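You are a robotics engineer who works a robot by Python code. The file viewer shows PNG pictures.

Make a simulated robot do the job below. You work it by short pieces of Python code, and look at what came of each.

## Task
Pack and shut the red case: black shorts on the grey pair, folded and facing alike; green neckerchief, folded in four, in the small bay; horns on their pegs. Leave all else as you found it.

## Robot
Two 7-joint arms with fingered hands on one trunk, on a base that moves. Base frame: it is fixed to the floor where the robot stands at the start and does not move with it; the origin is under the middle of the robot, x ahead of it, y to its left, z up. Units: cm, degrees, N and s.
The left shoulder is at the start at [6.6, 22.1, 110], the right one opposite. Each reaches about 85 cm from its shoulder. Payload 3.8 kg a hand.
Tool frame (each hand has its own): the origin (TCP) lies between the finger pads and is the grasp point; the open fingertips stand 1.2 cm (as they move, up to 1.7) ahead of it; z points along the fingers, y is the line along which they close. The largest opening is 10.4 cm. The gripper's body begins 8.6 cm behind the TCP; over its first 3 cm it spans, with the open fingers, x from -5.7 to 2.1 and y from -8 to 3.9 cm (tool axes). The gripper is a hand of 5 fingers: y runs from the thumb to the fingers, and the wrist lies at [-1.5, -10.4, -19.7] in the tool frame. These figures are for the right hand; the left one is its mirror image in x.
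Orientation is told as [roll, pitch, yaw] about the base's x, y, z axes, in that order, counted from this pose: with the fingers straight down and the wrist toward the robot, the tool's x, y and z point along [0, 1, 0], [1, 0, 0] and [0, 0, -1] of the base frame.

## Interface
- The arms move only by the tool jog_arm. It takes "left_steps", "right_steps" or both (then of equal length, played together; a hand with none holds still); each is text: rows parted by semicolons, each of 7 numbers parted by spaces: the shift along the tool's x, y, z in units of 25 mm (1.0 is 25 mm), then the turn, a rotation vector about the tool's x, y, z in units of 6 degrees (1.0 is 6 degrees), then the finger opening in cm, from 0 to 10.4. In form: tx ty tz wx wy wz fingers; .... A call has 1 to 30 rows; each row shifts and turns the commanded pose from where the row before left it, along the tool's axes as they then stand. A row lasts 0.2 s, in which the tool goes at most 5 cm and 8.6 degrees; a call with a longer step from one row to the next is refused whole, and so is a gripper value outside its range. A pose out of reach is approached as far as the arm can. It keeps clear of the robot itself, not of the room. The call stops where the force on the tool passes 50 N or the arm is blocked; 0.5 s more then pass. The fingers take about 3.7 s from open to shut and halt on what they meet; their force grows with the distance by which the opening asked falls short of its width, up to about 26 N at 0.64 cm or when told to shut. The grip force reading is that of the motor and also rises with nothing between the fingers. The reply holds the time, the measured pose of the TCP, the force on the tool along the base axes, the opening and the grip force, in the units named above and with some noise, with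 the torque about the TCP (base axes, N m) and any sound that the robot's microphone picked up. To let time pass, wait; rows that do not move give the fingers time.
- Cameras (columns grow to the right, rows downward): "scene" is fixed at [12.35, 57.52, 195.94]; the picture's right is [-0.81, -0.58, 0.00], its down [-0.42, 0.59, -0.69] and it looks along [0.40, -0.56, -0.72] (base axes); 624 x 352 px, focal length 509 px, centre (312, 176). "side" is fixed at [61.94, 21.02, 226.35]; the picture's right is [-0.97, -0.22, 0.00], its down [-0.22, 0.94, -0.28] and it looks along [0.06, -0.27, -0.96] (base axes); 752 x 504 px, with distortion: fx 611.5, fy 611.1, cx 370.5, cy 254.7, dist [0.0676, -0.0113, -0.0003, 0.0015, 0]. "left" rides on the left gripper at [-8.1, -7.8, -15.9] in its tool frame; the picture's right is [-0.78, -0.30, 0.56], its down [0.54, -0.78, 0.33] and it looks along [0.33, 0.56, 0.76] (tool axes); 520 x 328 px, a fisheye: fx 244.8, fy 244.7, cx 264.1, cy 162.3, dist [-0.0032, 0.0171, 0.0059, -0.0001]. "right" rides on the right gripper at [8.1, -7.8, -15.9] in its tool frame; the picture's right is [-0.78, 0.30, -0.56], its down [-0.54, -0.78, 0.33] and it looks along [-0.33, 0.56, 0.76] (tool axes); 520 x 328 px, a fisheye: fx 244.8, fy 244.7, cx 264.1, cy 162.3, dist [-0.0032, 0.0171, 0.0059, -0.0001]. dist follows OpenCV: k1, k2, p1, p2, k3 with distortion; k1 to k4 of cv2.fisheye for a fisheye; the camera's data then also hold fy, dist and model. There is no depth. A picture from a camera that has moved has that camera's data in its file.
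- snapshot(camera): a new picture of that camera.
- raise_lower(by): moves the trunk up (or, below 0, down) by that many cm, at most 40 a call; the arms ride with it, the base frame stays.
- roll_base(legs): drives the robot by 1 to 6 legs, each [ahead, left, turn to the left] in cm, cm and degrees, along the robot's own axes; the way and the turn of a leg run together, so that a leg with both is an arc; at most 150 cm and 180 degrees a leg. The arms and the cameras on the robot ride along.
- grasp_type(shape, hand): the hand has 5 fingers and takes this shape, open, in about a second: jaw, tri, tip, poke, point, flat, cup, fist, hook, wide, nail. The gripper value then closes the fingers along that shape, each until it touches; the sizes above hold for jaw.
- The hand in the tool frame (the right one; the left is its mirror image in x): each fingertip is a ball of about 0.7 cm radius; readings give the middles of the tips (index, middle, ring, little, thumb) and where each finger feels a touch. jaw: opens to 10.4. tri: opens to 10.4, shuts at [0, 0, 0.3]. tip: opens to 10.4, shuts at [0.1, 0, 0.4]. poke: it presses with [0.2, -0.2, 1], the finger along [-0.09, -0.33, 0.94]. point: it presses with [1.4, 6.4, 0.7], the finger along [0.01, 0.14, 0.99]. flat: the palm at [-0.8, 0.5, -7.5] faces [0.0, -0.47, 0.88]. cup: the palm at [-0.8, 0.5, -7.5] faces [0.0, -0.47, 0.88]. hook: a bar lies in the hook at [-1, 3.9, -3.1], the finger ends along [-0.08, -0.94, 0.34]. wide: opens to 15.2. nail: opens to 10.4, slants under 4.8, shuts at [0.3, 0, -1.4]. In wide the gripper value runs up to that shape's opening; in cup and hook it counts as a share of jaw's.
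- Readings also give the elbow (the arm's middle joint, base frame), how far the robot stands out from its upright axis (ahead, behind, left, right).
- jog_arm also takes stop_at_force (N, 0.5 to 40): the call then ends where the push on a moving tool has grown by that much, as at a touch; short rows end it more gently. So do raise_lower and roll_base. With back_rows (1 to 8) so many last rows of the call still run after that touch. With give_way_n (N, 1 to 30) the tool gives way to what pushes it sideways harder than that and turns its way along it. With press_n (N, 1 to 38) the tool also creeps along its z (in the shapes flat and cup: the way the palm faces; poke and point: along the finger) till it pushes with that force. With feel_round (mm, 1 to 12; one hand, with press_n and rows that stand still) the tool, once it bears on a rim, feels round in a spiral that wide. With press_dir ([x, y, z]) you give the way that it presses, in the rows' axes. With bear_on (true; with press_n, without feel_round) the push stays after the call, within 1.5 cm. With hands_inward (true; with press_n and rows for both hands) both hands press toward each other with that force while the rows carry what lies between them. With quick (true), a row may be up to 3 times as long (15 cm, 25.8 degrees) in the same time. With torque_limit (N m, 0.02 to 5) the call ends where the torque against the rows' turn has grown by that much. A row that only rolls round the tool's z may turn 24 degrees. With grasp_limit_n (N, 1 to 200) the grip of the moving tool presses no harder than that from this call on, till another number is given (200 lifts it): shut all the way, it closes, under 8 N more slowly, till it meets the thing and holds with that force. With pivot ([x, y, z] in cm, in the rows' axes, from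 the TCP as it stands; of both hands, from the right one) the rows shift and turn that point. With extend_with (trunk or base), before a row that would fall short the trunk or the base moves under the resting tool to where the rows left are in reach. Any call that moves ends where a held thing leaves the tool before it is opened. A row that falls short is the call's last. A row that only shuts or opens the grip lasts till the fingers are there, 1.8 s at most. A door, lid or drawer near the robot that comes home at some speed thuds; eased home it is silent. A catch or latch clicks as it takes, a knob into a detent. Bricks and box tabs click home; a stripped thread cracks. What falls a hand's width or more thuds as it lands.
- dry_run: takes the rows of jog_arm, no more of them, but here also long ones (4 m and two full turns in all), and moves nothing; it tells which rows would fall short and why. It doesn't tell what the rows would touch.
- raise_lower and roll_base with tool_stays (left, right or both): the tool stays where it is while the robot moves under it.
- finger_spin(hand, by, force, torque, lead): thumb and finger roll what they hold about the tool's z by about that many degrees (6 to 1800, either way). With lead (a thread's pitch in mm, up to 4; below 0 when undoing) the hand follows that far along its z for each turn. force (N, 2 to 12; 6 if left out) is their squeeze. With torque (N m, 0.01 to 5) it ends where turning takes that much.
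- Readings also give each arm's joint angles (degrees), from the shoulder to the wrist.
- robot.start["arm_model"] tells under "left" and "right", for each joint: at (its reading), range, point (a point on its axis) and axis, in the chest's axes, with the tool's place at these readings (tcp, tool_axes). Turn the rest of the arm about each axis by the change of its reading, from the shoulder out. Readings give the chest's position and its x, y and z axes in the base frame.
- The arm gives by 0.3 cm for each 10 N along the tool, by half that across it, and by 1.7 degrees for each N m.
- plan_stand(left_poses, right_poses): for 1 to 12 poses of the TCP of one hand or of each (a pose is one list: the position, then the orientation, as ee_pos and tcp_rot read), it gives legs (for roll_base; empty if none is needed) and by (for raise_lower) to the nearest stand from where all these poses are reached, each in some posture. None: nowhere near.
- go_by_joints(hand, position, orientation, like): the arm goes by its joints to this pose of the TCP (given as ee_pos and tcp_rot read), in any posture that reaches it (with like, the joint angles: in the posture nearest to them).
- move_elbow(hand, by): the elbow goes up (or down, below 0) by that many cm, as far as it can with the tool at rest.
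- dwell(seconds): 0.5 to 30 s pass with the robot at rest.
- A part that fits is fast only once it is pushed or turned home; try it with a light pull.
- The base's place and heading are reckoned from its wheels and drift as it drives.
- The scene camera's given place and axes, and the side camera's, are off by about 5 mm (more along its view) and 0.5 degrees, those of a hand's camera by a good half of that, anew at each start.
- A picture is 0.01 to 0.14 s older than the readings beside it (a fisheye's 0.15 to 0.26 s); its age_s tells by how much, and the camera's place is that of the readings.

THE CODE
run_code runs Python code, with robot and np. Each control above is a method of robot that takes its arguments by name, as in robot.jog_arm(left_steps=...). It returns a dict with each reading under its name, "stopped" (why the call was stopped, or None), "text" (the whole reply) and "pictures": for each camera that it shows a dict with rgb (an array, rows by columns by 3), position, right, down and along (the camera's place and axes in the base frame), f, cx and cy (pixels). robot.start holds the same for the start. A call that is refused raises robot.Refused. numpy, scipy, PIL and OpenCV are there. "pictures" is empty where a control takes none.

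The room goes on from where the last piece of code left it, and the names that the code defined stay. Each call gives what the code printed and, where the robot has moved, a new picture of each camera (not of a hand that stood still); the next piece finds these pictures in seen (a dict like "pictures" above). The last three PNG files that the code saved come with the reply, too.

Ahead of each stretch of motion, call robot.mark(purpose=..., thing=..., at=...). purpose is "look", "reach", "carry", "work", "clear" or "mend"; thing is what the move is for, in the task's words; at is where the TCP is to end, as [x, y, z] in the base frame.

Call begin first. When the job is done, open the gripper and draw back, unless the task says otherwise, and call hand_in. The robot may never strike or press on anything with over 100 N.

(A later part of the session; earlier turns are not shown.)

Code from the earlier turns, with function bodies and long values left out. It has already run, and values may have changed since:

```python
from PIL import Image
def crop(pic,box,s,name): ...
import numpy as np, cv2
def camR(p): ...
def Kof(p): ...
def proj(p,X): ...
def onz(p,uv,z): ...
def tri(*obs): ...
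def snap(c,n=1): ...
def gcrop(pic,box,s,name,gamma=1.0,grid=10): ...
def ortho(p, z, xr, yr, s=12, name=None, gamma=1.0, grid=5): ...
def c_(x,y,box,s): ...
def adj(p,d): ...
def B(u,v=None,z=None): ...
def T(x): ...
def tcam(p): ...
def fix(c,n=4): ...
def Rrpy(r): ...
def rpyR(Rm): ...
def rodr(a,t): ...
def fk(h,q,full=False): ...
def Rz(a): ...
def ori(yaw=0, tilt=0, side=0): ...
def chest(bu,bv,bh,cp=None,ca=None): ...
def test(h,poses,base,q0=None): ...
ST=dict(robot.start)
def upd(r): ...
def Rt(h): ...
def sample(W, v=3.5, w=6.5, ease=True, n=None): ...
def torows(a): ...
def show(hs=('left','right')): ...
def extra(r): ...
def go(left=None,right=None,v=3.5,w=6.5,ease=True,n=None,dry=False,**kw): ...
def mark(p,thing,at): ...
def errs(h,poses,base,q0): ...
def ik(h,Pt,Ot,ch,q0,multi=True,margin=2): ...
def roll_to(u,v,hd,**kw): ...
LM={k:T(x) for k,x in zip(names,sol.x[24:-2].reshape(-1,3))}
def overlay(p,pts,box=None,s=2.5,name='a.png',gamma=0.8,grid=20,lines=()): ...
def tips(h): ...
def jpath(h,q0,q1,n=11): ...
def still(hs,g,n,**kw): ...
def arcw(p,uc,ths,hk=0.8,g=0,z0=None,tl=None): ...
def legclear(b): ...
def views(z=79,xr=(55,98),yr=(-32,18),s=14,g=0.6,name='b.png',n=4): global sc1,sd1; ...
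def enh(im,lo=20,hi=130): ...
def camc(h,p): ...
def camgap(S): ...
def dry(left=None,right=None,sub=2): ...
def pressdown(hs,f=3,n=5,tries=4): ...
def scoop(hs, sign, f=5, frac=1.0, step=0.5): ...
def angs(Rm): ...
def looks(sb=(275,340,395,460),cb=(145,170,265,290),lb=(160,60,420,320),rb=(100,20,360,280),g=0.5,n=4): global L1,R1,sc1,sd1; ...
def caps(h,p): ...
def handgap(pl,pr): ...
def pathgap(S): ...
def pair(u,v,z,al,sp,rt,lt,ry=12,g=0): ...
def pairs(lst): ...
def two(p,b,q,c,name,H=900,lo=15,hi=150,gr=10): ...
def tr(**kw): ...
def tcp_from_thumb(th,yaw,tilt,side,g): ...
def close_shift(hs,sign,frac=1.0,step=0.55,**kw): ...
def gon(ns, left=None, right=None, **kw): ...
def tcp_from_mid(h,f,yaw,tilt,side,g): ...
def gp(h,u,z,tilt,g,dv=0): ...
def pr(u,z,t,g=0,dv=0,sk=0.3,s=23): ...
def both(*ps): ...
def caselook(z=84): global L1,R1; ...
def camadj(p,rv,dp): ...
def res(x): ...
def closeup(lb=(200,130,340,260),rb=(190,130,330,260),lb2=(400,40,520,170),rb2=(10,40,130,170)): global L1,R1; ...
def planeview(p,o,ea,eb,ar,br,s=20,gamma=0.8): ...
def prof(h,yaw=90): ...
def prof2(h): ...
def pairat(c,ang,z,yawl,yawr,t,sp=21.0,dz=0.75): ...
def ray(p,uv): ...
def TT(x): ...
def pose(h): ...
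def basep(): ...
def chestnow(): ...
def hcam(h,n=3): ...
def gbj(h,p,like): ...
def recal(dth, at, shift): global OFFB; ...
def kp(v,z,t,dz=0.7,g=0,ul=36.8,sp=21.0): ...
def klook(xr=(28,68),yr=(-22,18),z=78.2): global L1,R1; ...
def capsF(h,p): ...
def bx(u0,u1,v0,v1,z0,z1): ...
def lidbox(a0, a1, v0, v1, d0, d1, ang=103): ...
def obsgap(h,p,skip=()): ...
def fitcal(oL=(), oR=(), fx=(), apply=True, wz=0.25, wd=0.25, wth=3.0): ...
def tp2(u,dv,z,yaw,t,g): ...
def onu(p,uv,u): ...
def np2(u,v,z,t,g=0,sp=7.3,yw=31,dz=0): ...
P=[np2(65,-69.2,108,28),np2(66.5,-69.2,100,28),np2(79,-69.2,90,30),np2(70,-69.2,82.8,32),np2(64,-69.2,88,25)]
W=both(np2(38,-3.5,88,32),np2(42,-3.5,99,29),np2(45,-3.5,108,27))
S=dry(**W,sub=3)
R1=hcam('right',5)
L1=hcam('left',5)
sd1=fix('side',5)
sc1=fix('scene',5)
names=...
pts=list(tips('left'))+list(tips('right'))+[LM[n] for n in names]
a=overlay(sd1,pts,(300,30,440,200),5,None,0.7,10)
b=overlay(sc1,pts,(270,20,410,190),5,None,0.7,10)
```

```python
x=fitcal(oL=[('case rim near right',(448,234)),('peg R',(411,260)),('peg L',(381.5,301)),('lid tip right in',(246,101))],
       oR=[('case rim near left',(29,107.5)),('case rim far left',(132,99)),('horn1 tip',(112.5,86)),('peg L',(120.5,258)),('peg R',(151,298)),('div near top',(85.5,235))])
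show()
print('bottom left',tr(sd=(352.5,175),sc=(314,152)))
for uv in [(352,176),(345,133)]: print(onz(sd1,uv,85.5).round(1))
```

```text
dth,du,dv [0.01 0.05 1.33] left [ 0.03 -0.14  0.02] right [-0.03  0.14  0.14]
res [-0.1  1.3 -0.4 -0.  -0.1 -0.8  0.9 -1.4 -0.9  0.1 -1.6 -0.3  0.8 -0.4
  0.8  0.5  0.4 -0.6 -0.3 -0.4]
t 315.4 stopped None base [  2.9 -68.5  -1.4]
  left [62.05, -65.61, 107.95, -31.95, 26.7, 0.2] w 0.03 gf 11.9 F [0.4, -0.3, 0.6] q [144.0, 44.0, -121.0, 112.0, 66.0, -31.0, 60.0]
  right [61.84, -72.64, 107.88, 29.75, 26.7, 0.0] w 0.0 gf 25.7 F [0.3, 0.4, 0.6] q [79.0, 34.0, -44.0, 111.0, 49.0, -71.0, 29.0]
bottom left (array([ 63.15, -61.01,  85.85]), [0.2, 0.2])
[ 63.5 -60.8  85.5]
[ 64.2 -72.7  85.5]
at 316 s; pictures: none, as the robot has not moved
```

```python
def np3(u,z,t,yw,ln,g=0,v=-69.4,sp=7.1,dz=-0.7): return [u,v+sp/2,z+dz/2,-yw,t,-ln,g],[u,v-sp/2,z-dz/2,yw,t,ln,g]
P=[np3(64,107.7,22,18,14),np3(65.8,105.5,16,6,27),np3(66.3,100.5,14,6,27),np3(70,96.8,14,6,27),np3(78.5,89.8,20,10,22),np3(75,86.5,28,22,9),np3(71,82.9,32,31,0)]
for p in P: print(handgap(np.array(p[0]),np.array(p[1])),obsgap('left',p[0]),obsgap('right',p[1]))
S=dry(**both(*P),sub=4)
r=go(**both(*P[:2]),v=1.5,w=5)
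def baylook():
    global L1,R1,sd1,sc1
    R1=hcam('right',4); L1=hcam('left',4); sd1=fix('side',4); sc1=fix('scene',4)
    two(L1,(220,80,480,328),R1,(40,80,300,328),'a.png',H=800,lo=10,hi=190,gr=20)
    two(sd1,(260,70,400,210),sc1,(240,60,380,200),'b.png',H=800,lo=10,hi=190,gr=10)
baylook()
```

```text
(3.6, 'idx', 'idx') (19.6, 'idx', 'blue') (9.0, 'lit', 'blue')
(3.8, 'idx', 'idx') (19.0, 'lit', 'lidF') (5.8, 'knu', 'blue')
(3.8, 'idx', 'idx') (15.3, 'rng', 'div') (5.5, 'knu', 'blue')
(3.8, 'idx', 'idx') (11.7, 'rng', 'div') (4.9, 'palm', 'blue')
(3.7, 'idx', 'idx') (4.2, 'rng', 'back') (3.0, 'lit', 'lidR')
(3.6, 'idx', 'idx') (3.0, 'rng', 'div') (2.9, 'lit', 'rw')
(3.5, 'idx', 'idx') (0.5, 'lit', 'div') (0.5, 'lit', 'rw')
28 rows: every row is in reach
   | left joints allow a turn about the tool's z of: [10.0, -140.0]
   | right joints allow a turn about the tool's z of: [130.0, -120.0]
t 317.9 stopped None base [  2.9 -68.5  -1.4]
  left [65.8, -65.99, 105.16, -6.05, 16.1, -26.6] w 0.03 gf 11.4 F [0.4, -0.1, 0.5] q [136.0, 41.0, -118.0, 102.0, 74.0, -31.0, 79.0]
  right [65.85, -73.13, 105.9, 5.85, 16.3, 27.2] w 0.0 gf 25.7 F [0.3, -0.0, 0.1] q [76.0, 29.0, -39.0, 99.0, 51.0, -71.0, 47.0]
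at 320 s; pictures: scene, right, left, side, a.png, b.png
```

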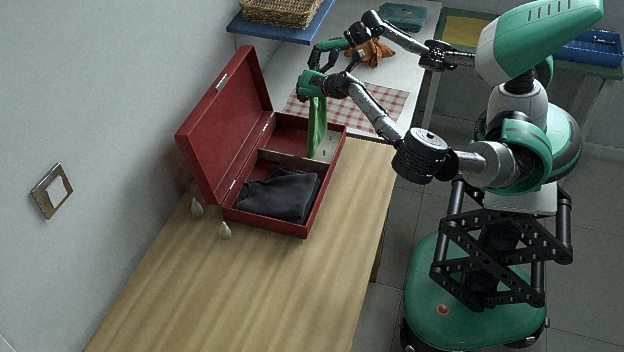

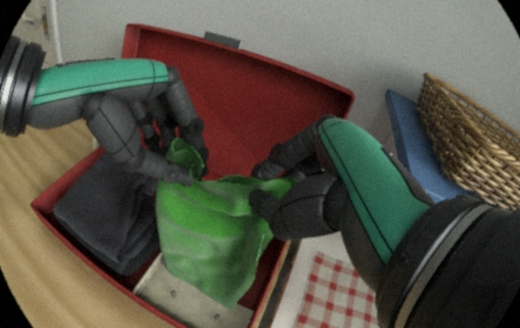

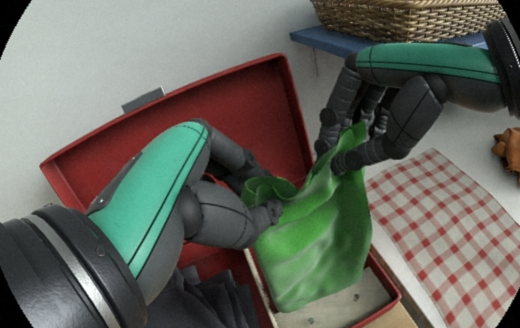

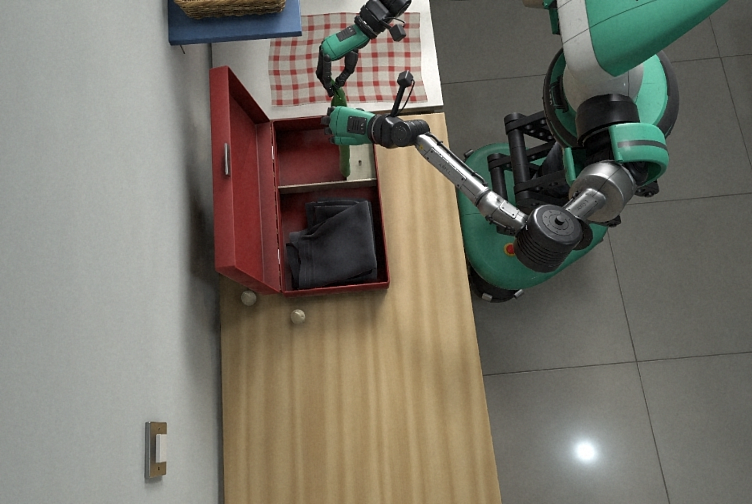

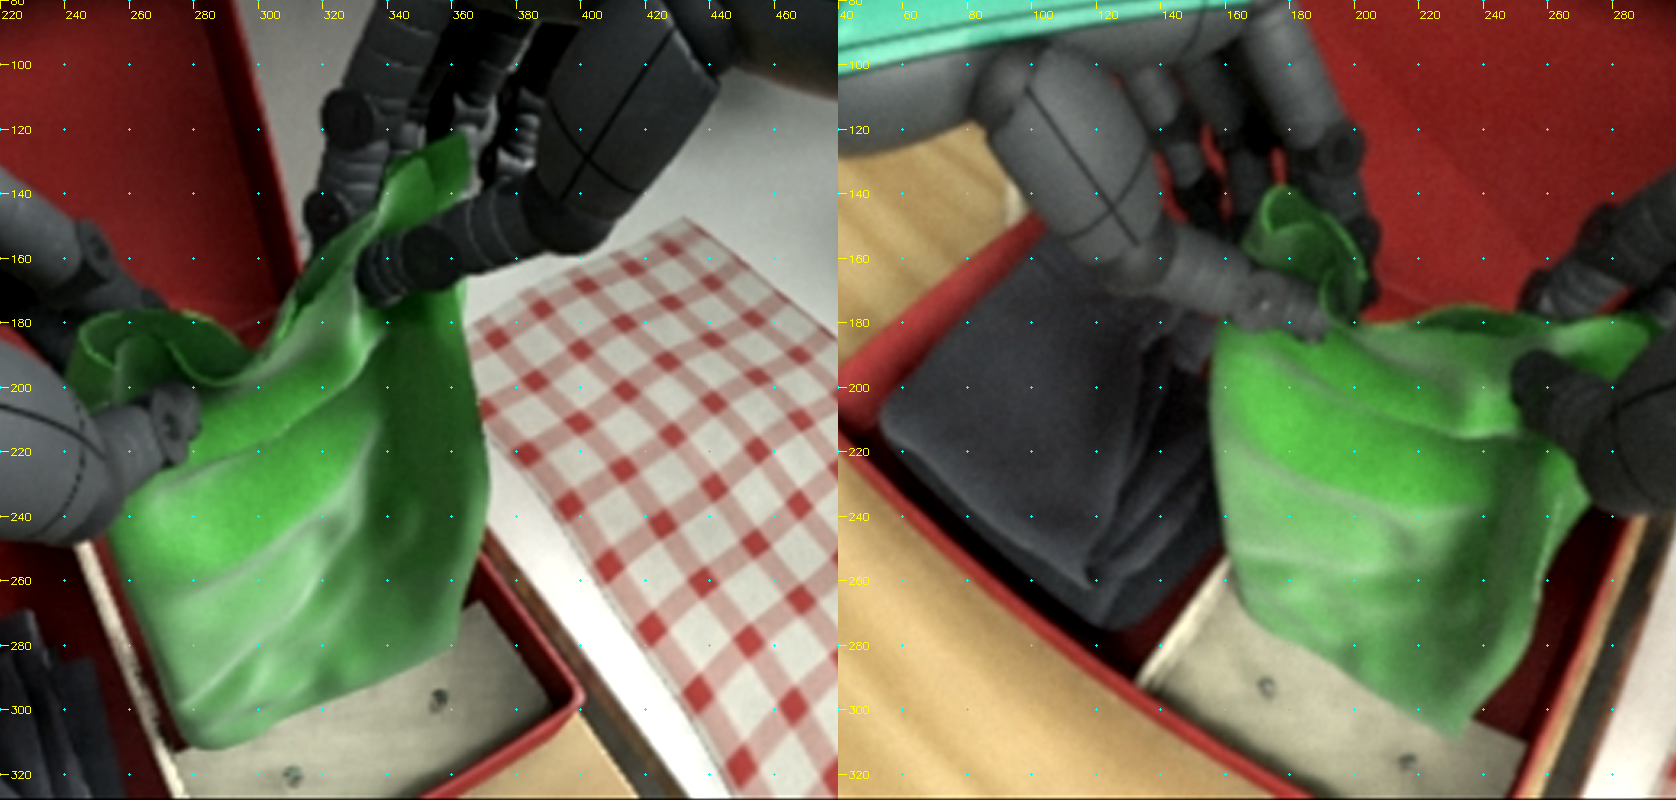

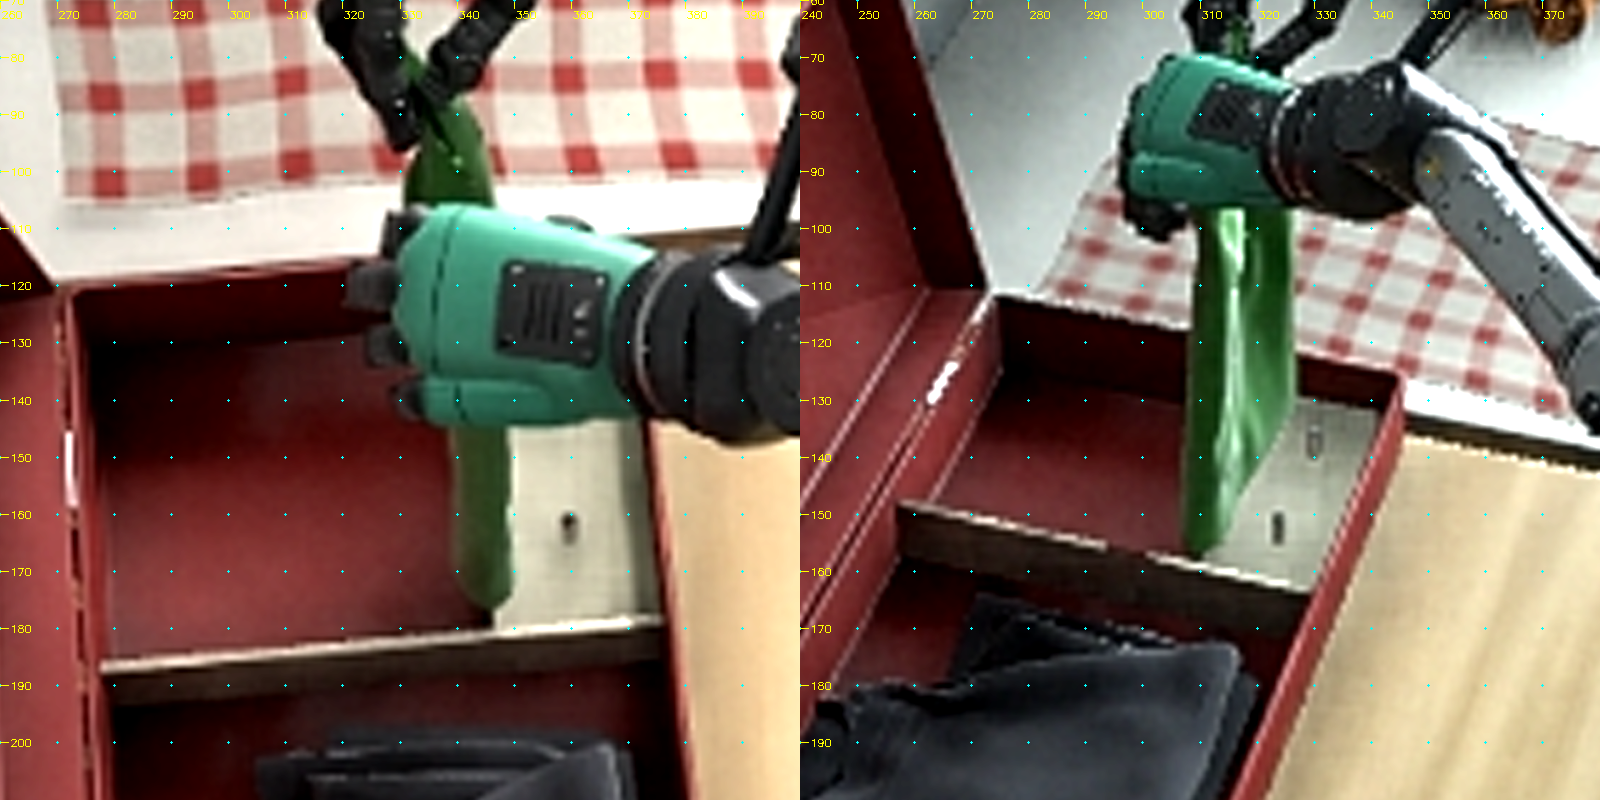

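```python
print('bl',tr(sd=(345.5,176),sc=(310,157)),tr(L=(283,312),R=(169,273)))
print('br',tr(L=(359,281),R=(232,308)),tr(L=(359,281),R=(232,308),sc=(327,131)))
Image.fromarray(np.hstack([planeview(p,(65.3,0,0),(0,-1,0),(0,0,1),(57,82),(78,112),24) for p in (L1,R1)])).save('a.png')
```

```text
bl (array([ 64.94, -62.7 ,  81.62]), [0.14, 0.14]) (array([ 64.78, -62.54,  78.41]), [0.26, 0.26])
br (array([ 62.9 , -75.03,  83.2 ]), [0.13, 0.13]) (array([ 62.8 , -75.03,  83.18]), [0.03, 0.23, 0.2])
at 320 s; pictures: a.png
```

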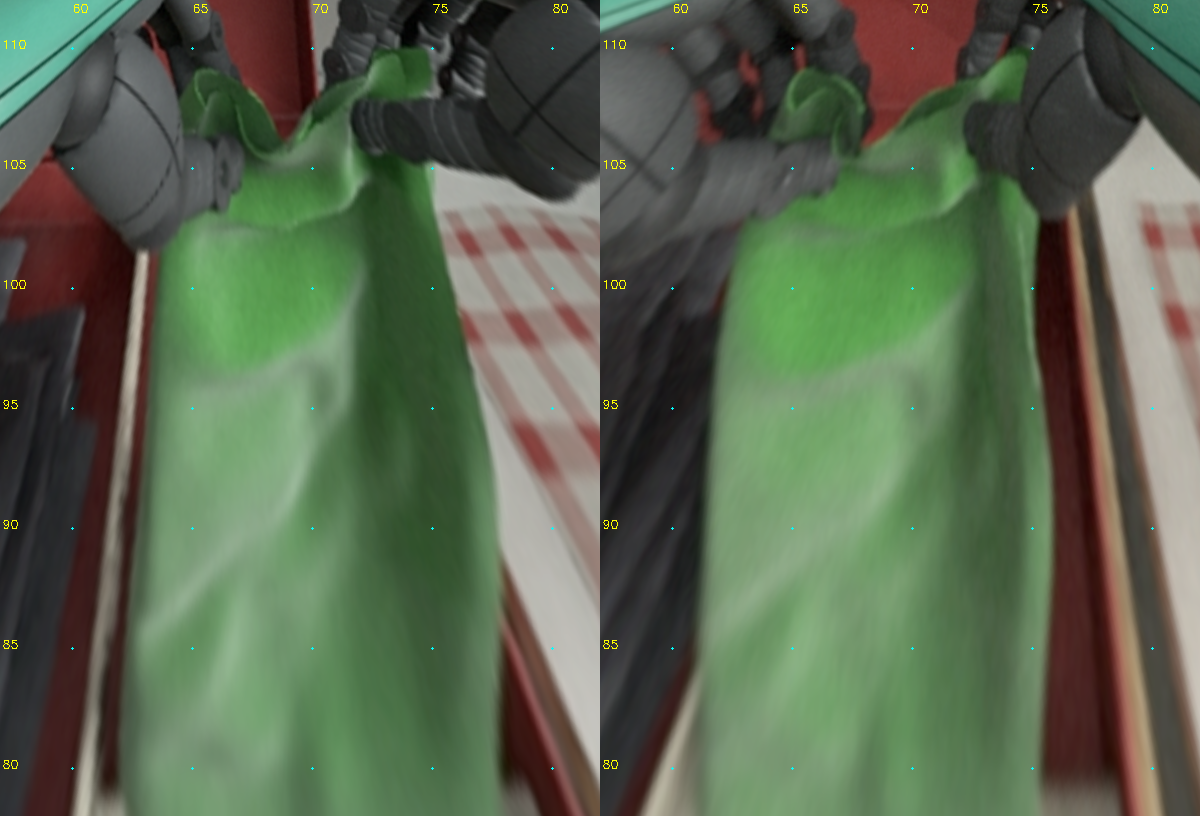

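```python
r=go(left=[[67.0,-66.0,104.8,-6,16,-27,0],[67.4,-66.1,102.6,-6,16,-27,0]],right=[[67.8,-73.1,105.3,11,17,22,0],[68.2,-73.2,103.0,13,18,20,0]],v=0.9,w=3)
baylook()
```

```text
| left joints allow a turn about the tool's z of: [10.0, -130.0]
   | right joints allow a turn about the tool's z of: [120.0, -100.0]
t 322.0 stopped None base [  2.9 -68.5  -1.4]
  left [67.43, -66.12, 102.62, -5.85, 15.8, -27.3] w 0.03 gf 11.7 F [0.4, -0.0, 0.7] q [132.0, 40.0, -118.0, 99.0, 71.0, -29.0, 80.0]
  right [68.18, -73.14, 102.92, 12.95, 17.8, 20.1] w 0.0 gf 26.1 F [-0.2, 0.3, 0.5] q [76.0, 28.0, -42.0, 93.0, 52.0, -67.0, 36.0]
at 323 s; pictures: scene, right, left, side, a.png, b.png
```

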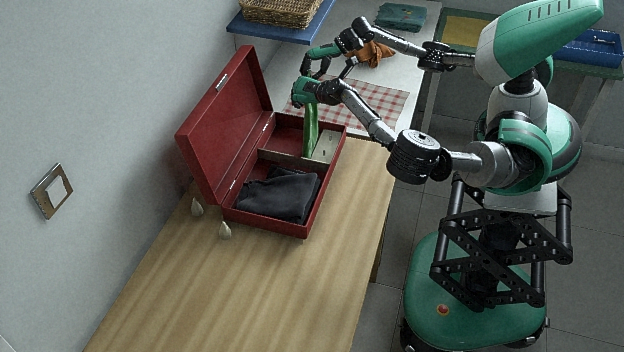

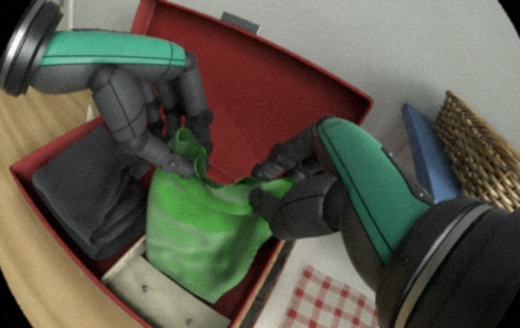

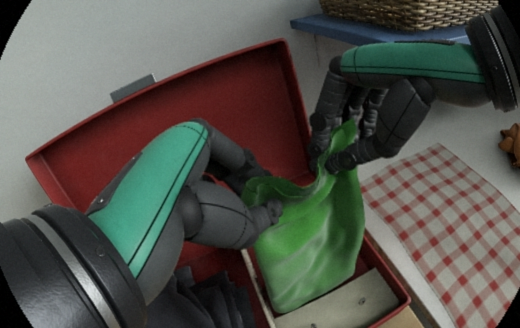

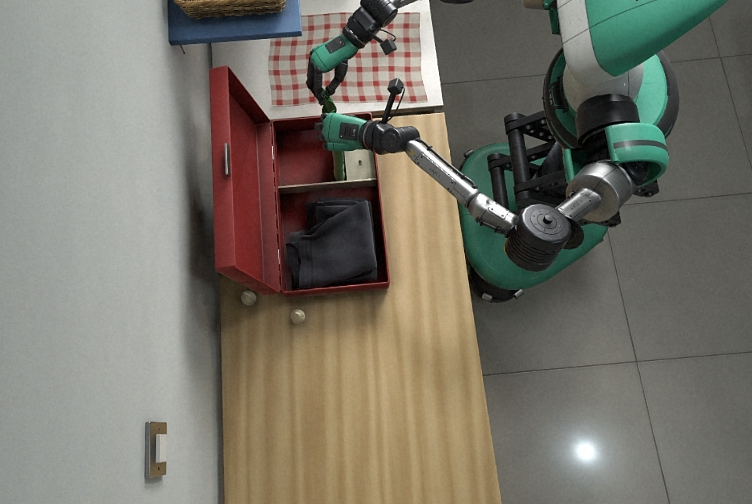

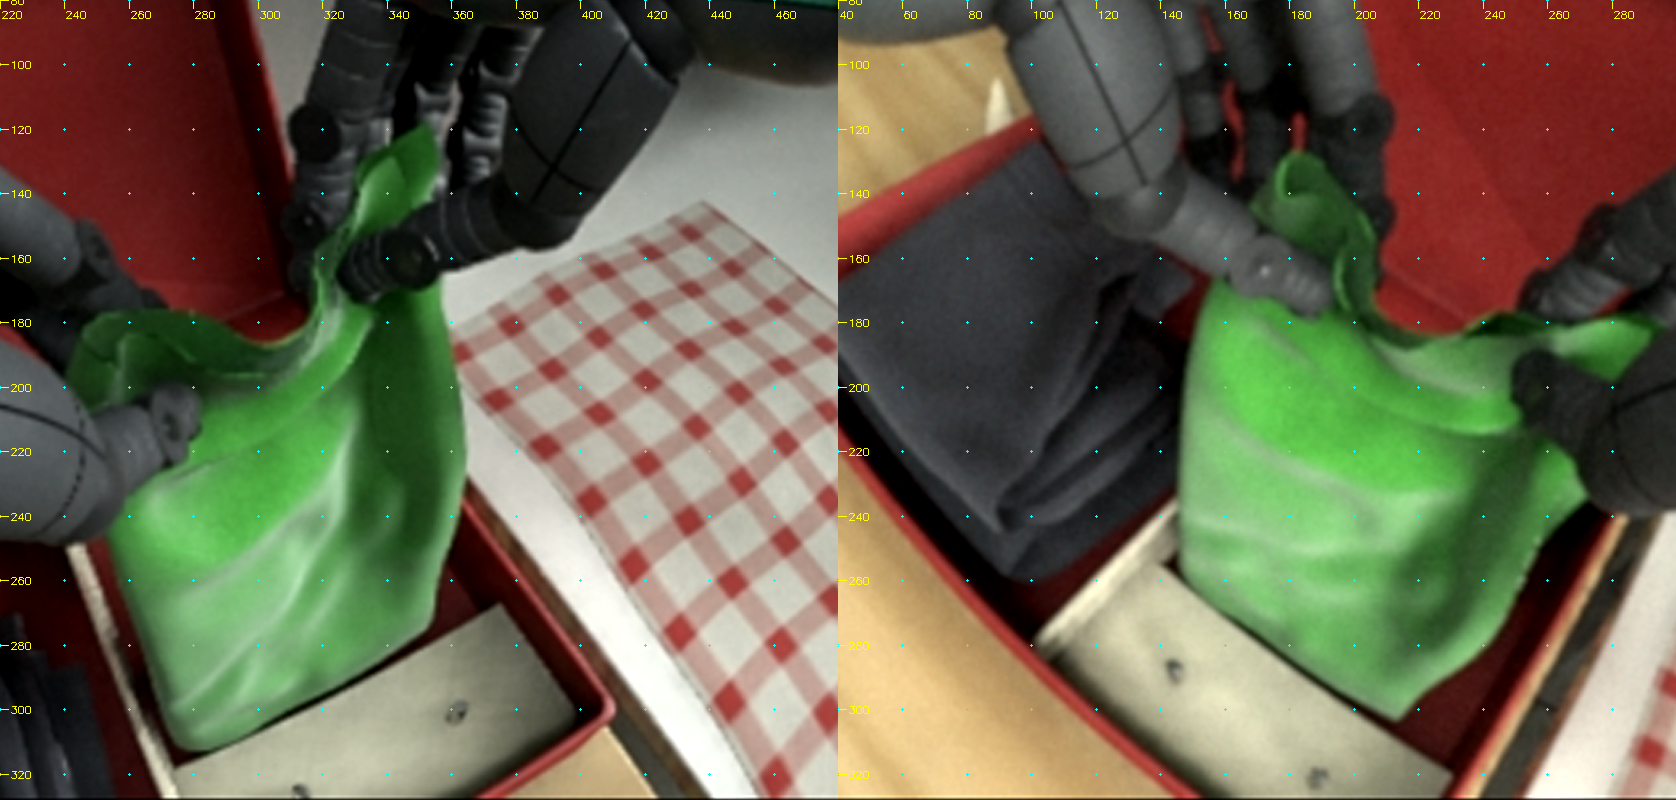

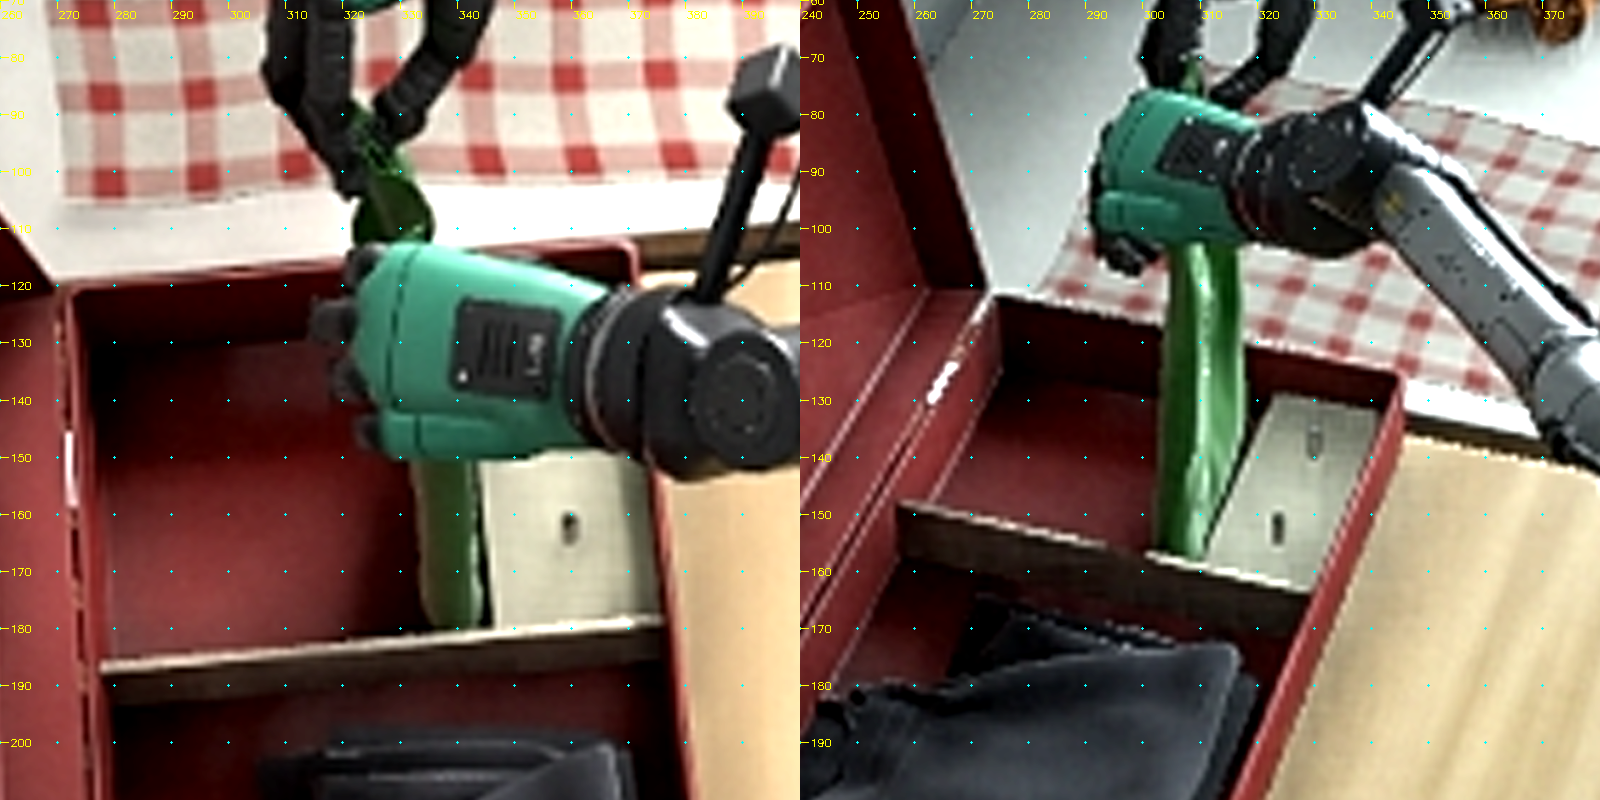

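```python
def np4(u,z,t,yl,ll,yr,lr,g=0,v=-69.65,sp=7.1,dz=-0.3,du=0.6): return [u-du/2,v+sp/2,z+dz/2,-yl,t,-ll,g],[u+du/2,v-sp/2,z-dz/2,yr,t,lr,g]
P=[np4(68.6,101.4,16,6,27,13,20),np4(72,98.8,16,6,27,13,20),np4(76.2,94.8,18,8,25,13,19,du=0.4),np4(79,91,22,10,22,14,17,du=0.2)]
S=sample(both(*P),1.0,5)
print(min(obsgap('right',p) for p in S['right']),min(obsgap('left',p) for p in S['left']),pathgap(S))
S=dry(**both(*P),sub=3)
```

```text
(2.4, 'flg', 'blue') (5.5, 'rng', 'back') (3.6, 'idx', 'idx')
12 rows: every row is in reach
at 323 s; pictures: scene, side
```

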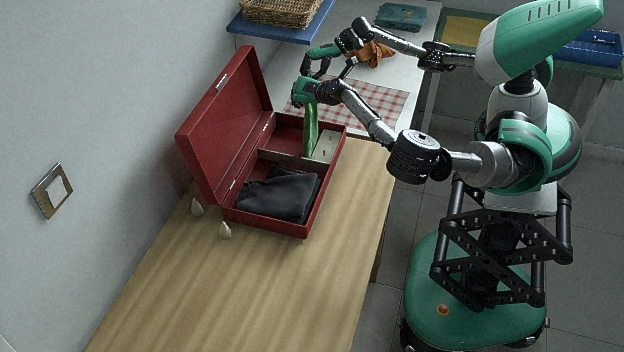

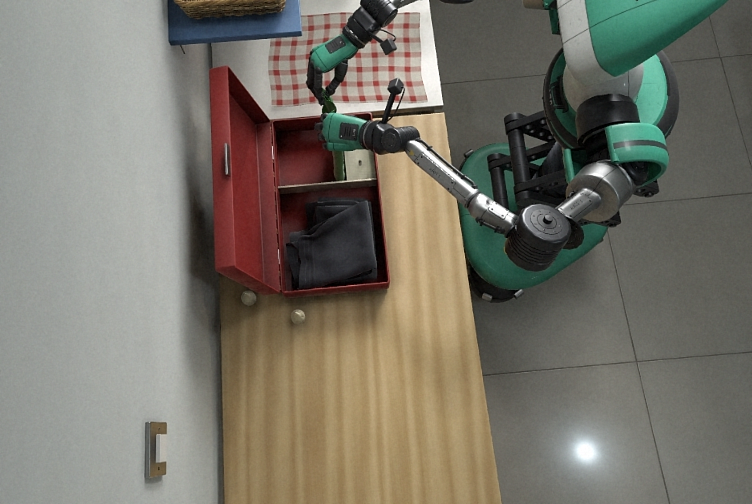

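```python
P=[np4(68.6,101.4,19,6,27,13,20),np4(72,98.8,23,7,26,13,19),np4(76.2,94.8,27,9,24,14,17,du=0.4),np4(79,91,29,11,21,15,15,du=0.2)]
S=sample(both(*P),1.0,5)
print(min(obsgap('right',p) for p in S['right']),min(obsgap('left',p) for p in S['left']),pathgap(S))
mark('work','green neckerchief',(70,-69.5,83))
r=go(**both(*P),v=1.3,w=4)
baylook()
```

```text
(2.8, 'lit', 'lidR') (5.6, 'rng', 'back') (3.6, 'idx', 'idx')
   | left joints allow a turn about the tool's z of: [60.0, -100.0]
   | right joints allow a turn about the tool's z of: [100.0, -10.0]
t 326.0 stopped None base [  2.9 -68.5  -1.4]
  left [78.85, -66.12, 90.86, -10.85, 29.0, -21.2] w 0.03 gf 12.0 F [0.0, 0.1, 0.7] q [104.0, 28.0, -109.0, 70.0, 32.0, -13.0, 90.0]
  right [79.09, -73.2, 91.14, 15.05, 28.6, 15.1] w 0.0 gf 25.9 F [0.2, 0.0, 0.3] q [71.0, 19.0, -48.0, 66.0, 47.0, -36.0, 18.0]
at 326 s; pictures: scene, right, left, side, a.png, b.png
```

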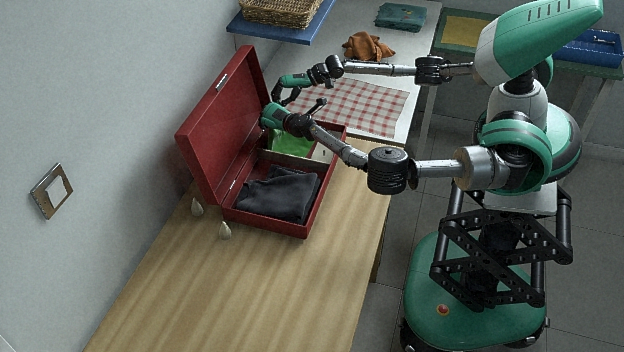

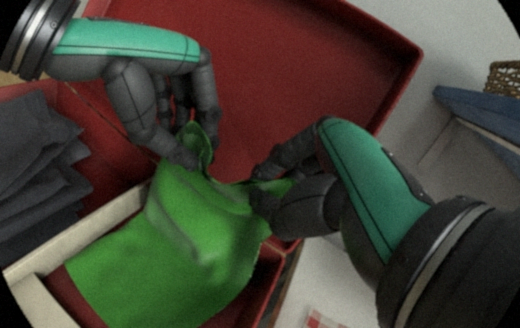

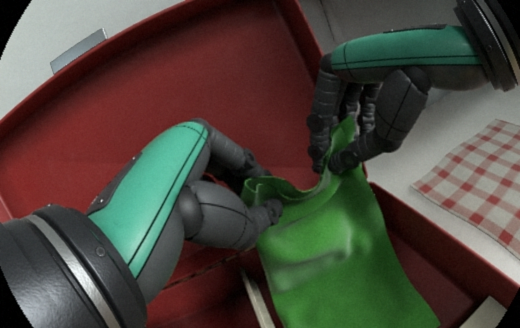

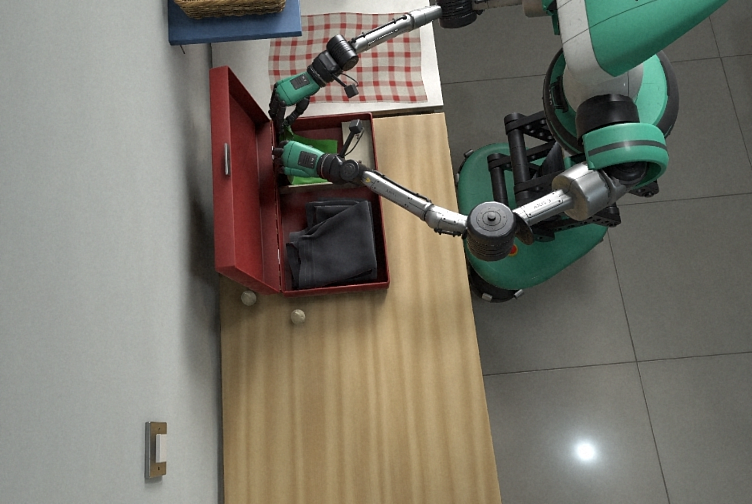

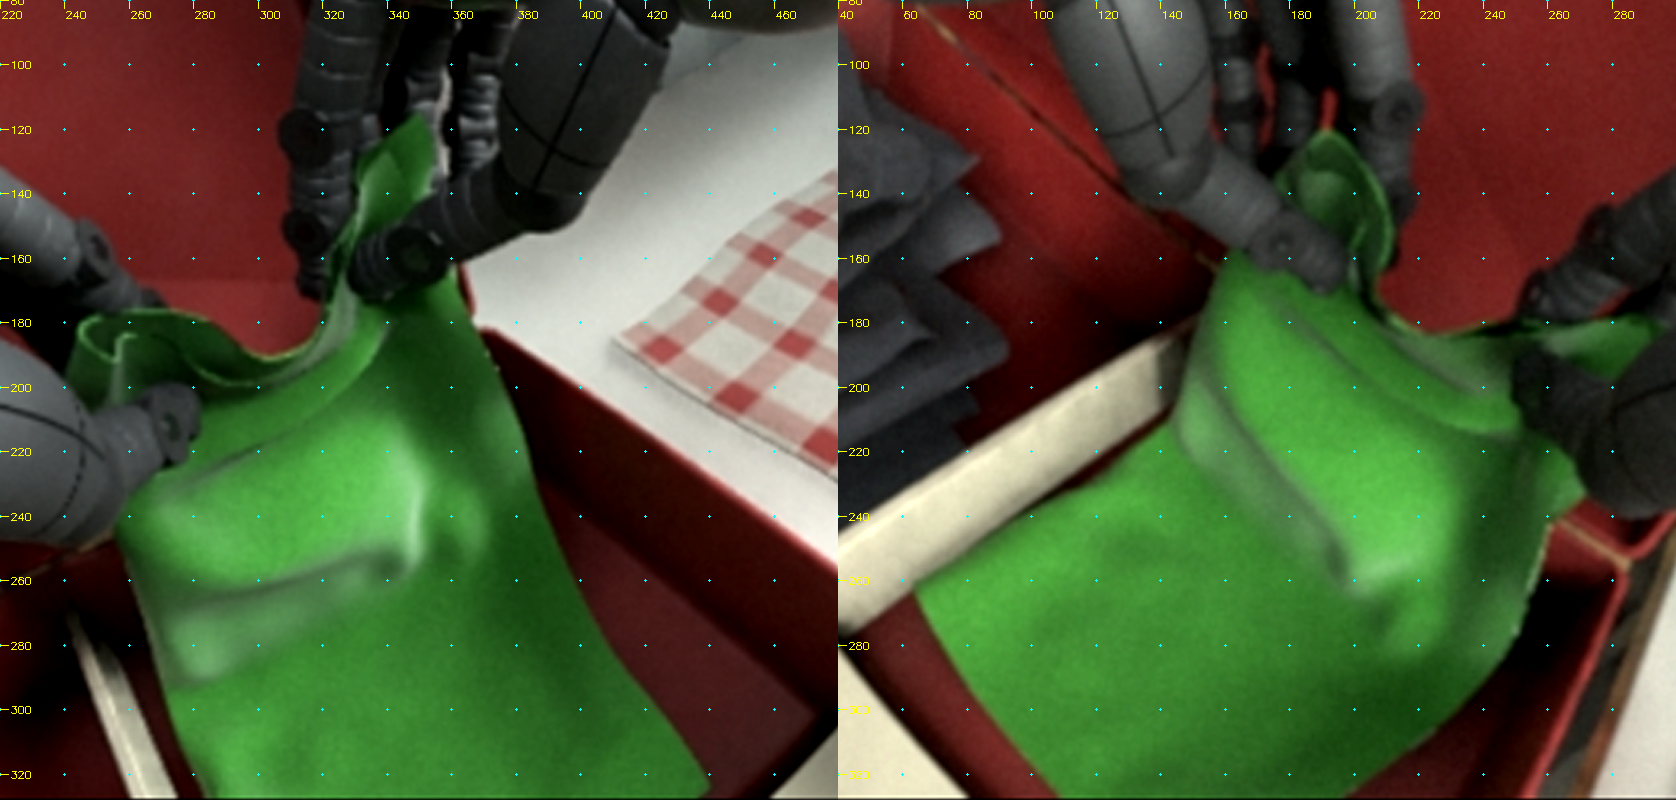

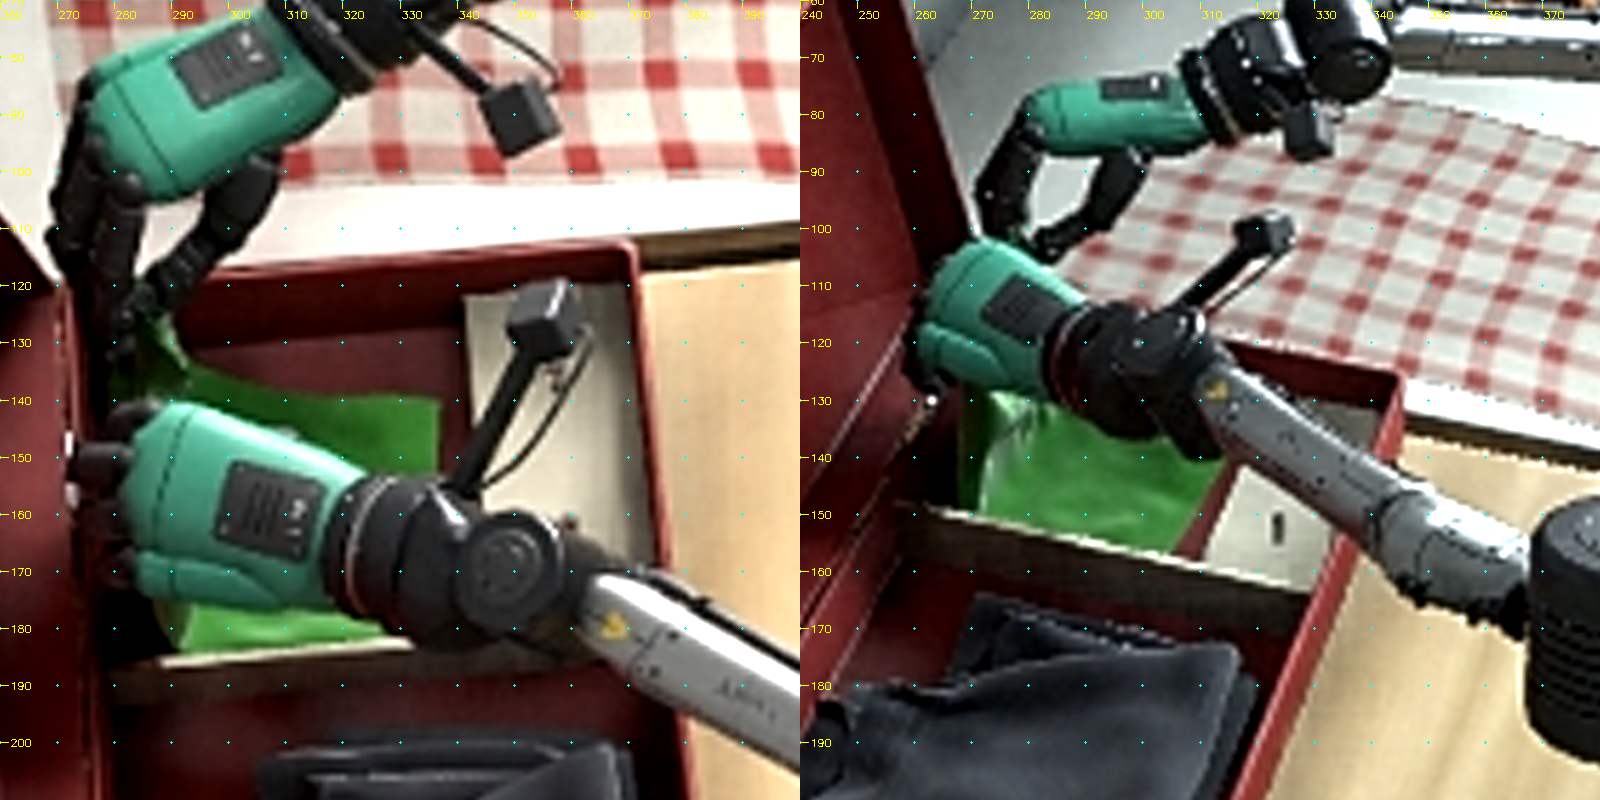

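```python
print('right corner',onz(sd1,(337,140),78.9).round(1),onz(L1,(440,325),78.9).round(1),'right edge',onz(sd1,(310,139),78.9).round(1),onz(L1,(410,280),78.9).round(1))
print('left corner',onz(R1,(64,263),79.2).round(1),'left edge',onz(R1,(120,232),79.2).round(1),onz(R1,(143,213),79.2).round(1), 'front edge',onz(R1,(108,326),79).round(1),onz(sc1,(305,155),79).round(1),onz(sc1,(314,141),79).round(1))
a=ortho(L1,79,(60,86),(-82,-56),26,None,0.7); b=ortho(R1,79,(60,86),(-82,-56),26,None,0.7); c=ortho(sd1,79,(60,86),(-82,-56),26,None,0.7); Image.fromarray(np.hstack([a,b,c])).save('a.png')
```

```text
right corner [ 66.4 -74.2  78.9] [ 66.3 -74.1  78.9] right edge [ 73.5 -75.2  78.9] [ 71.9 -75.1  78.9]
left corner [ 68.2 -61.5  79.2] left edge [ 75.4 -62.5  79.2] [ 79.5 -62.3  79.2] front edge [ 67.  -68.8  79. ] [ 67.5 -65.8  79. ] [ 66.6 -73.3  79. ]
at 326 s; pictures: none, as the robot has not moved
```

```python
P=[np4(78.0,88.6,30,18,14,20,10,v=-69.4,du=-0.2,dz=0),np4(75.5,85.8,32,27,5,26,4,v=-69.0,du=-0.6,dz=0),np4(72.4,83.4,34,34,-4,29,0,v=-68.65,du=-0.9,dz=0.1)]
S=sample(both(*P),1.0,5)
print(min(obsgap('right',p) for p in S['right']),min(obsgap('left',p) for p in S['left']),pathgap(S))
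S=dry(**both(*P),sub=3)
r=go(**both(*P),v=1.1,w=4,stop_at_force=5)
baylook()
a=ortho(sd1,80,(60,86),(-82,-56),30,None,0.7); c=ortho(sc1,80,(60,86),(-82,-56),30,None,0.7); Image.fromarray(np.hstack([a,c])).save('d.png')
```

```text
(1.2, 'lit', 'rw') (1.3, 'lit', 'div') (3.5, 'idx', 'idx')
9 rows: every row is in reach
   | left joints allow a turn about the tool's z of: [110.0, -170.0]
   | right joints allow a turn about the tool's z of: [100.0, -10.0]
t 331.4 stopped None base [  2.9 -68.5  -1.4]
  left [72.91, -65.06, 83.4, -33.85, 34.0, 3.9] w 0.03 gf 11.5 F [0.2, -0.5, 0.8] q [89.0, 37.0, -99.0, 85.0, -1.0, -20.0, 86.0]
  right [72.0, -72.26, 83.27, 28.85, 34.1, -0.3] w 0.0 gf 25.8 F [0.3, 0.8, 0.4] q [54.0, 26.0, -49.0, 86.0, 27.0, -30.0, 20.0]
at 331 s; pictures: scene, right, left, side, a.png, b.png, d.png
```

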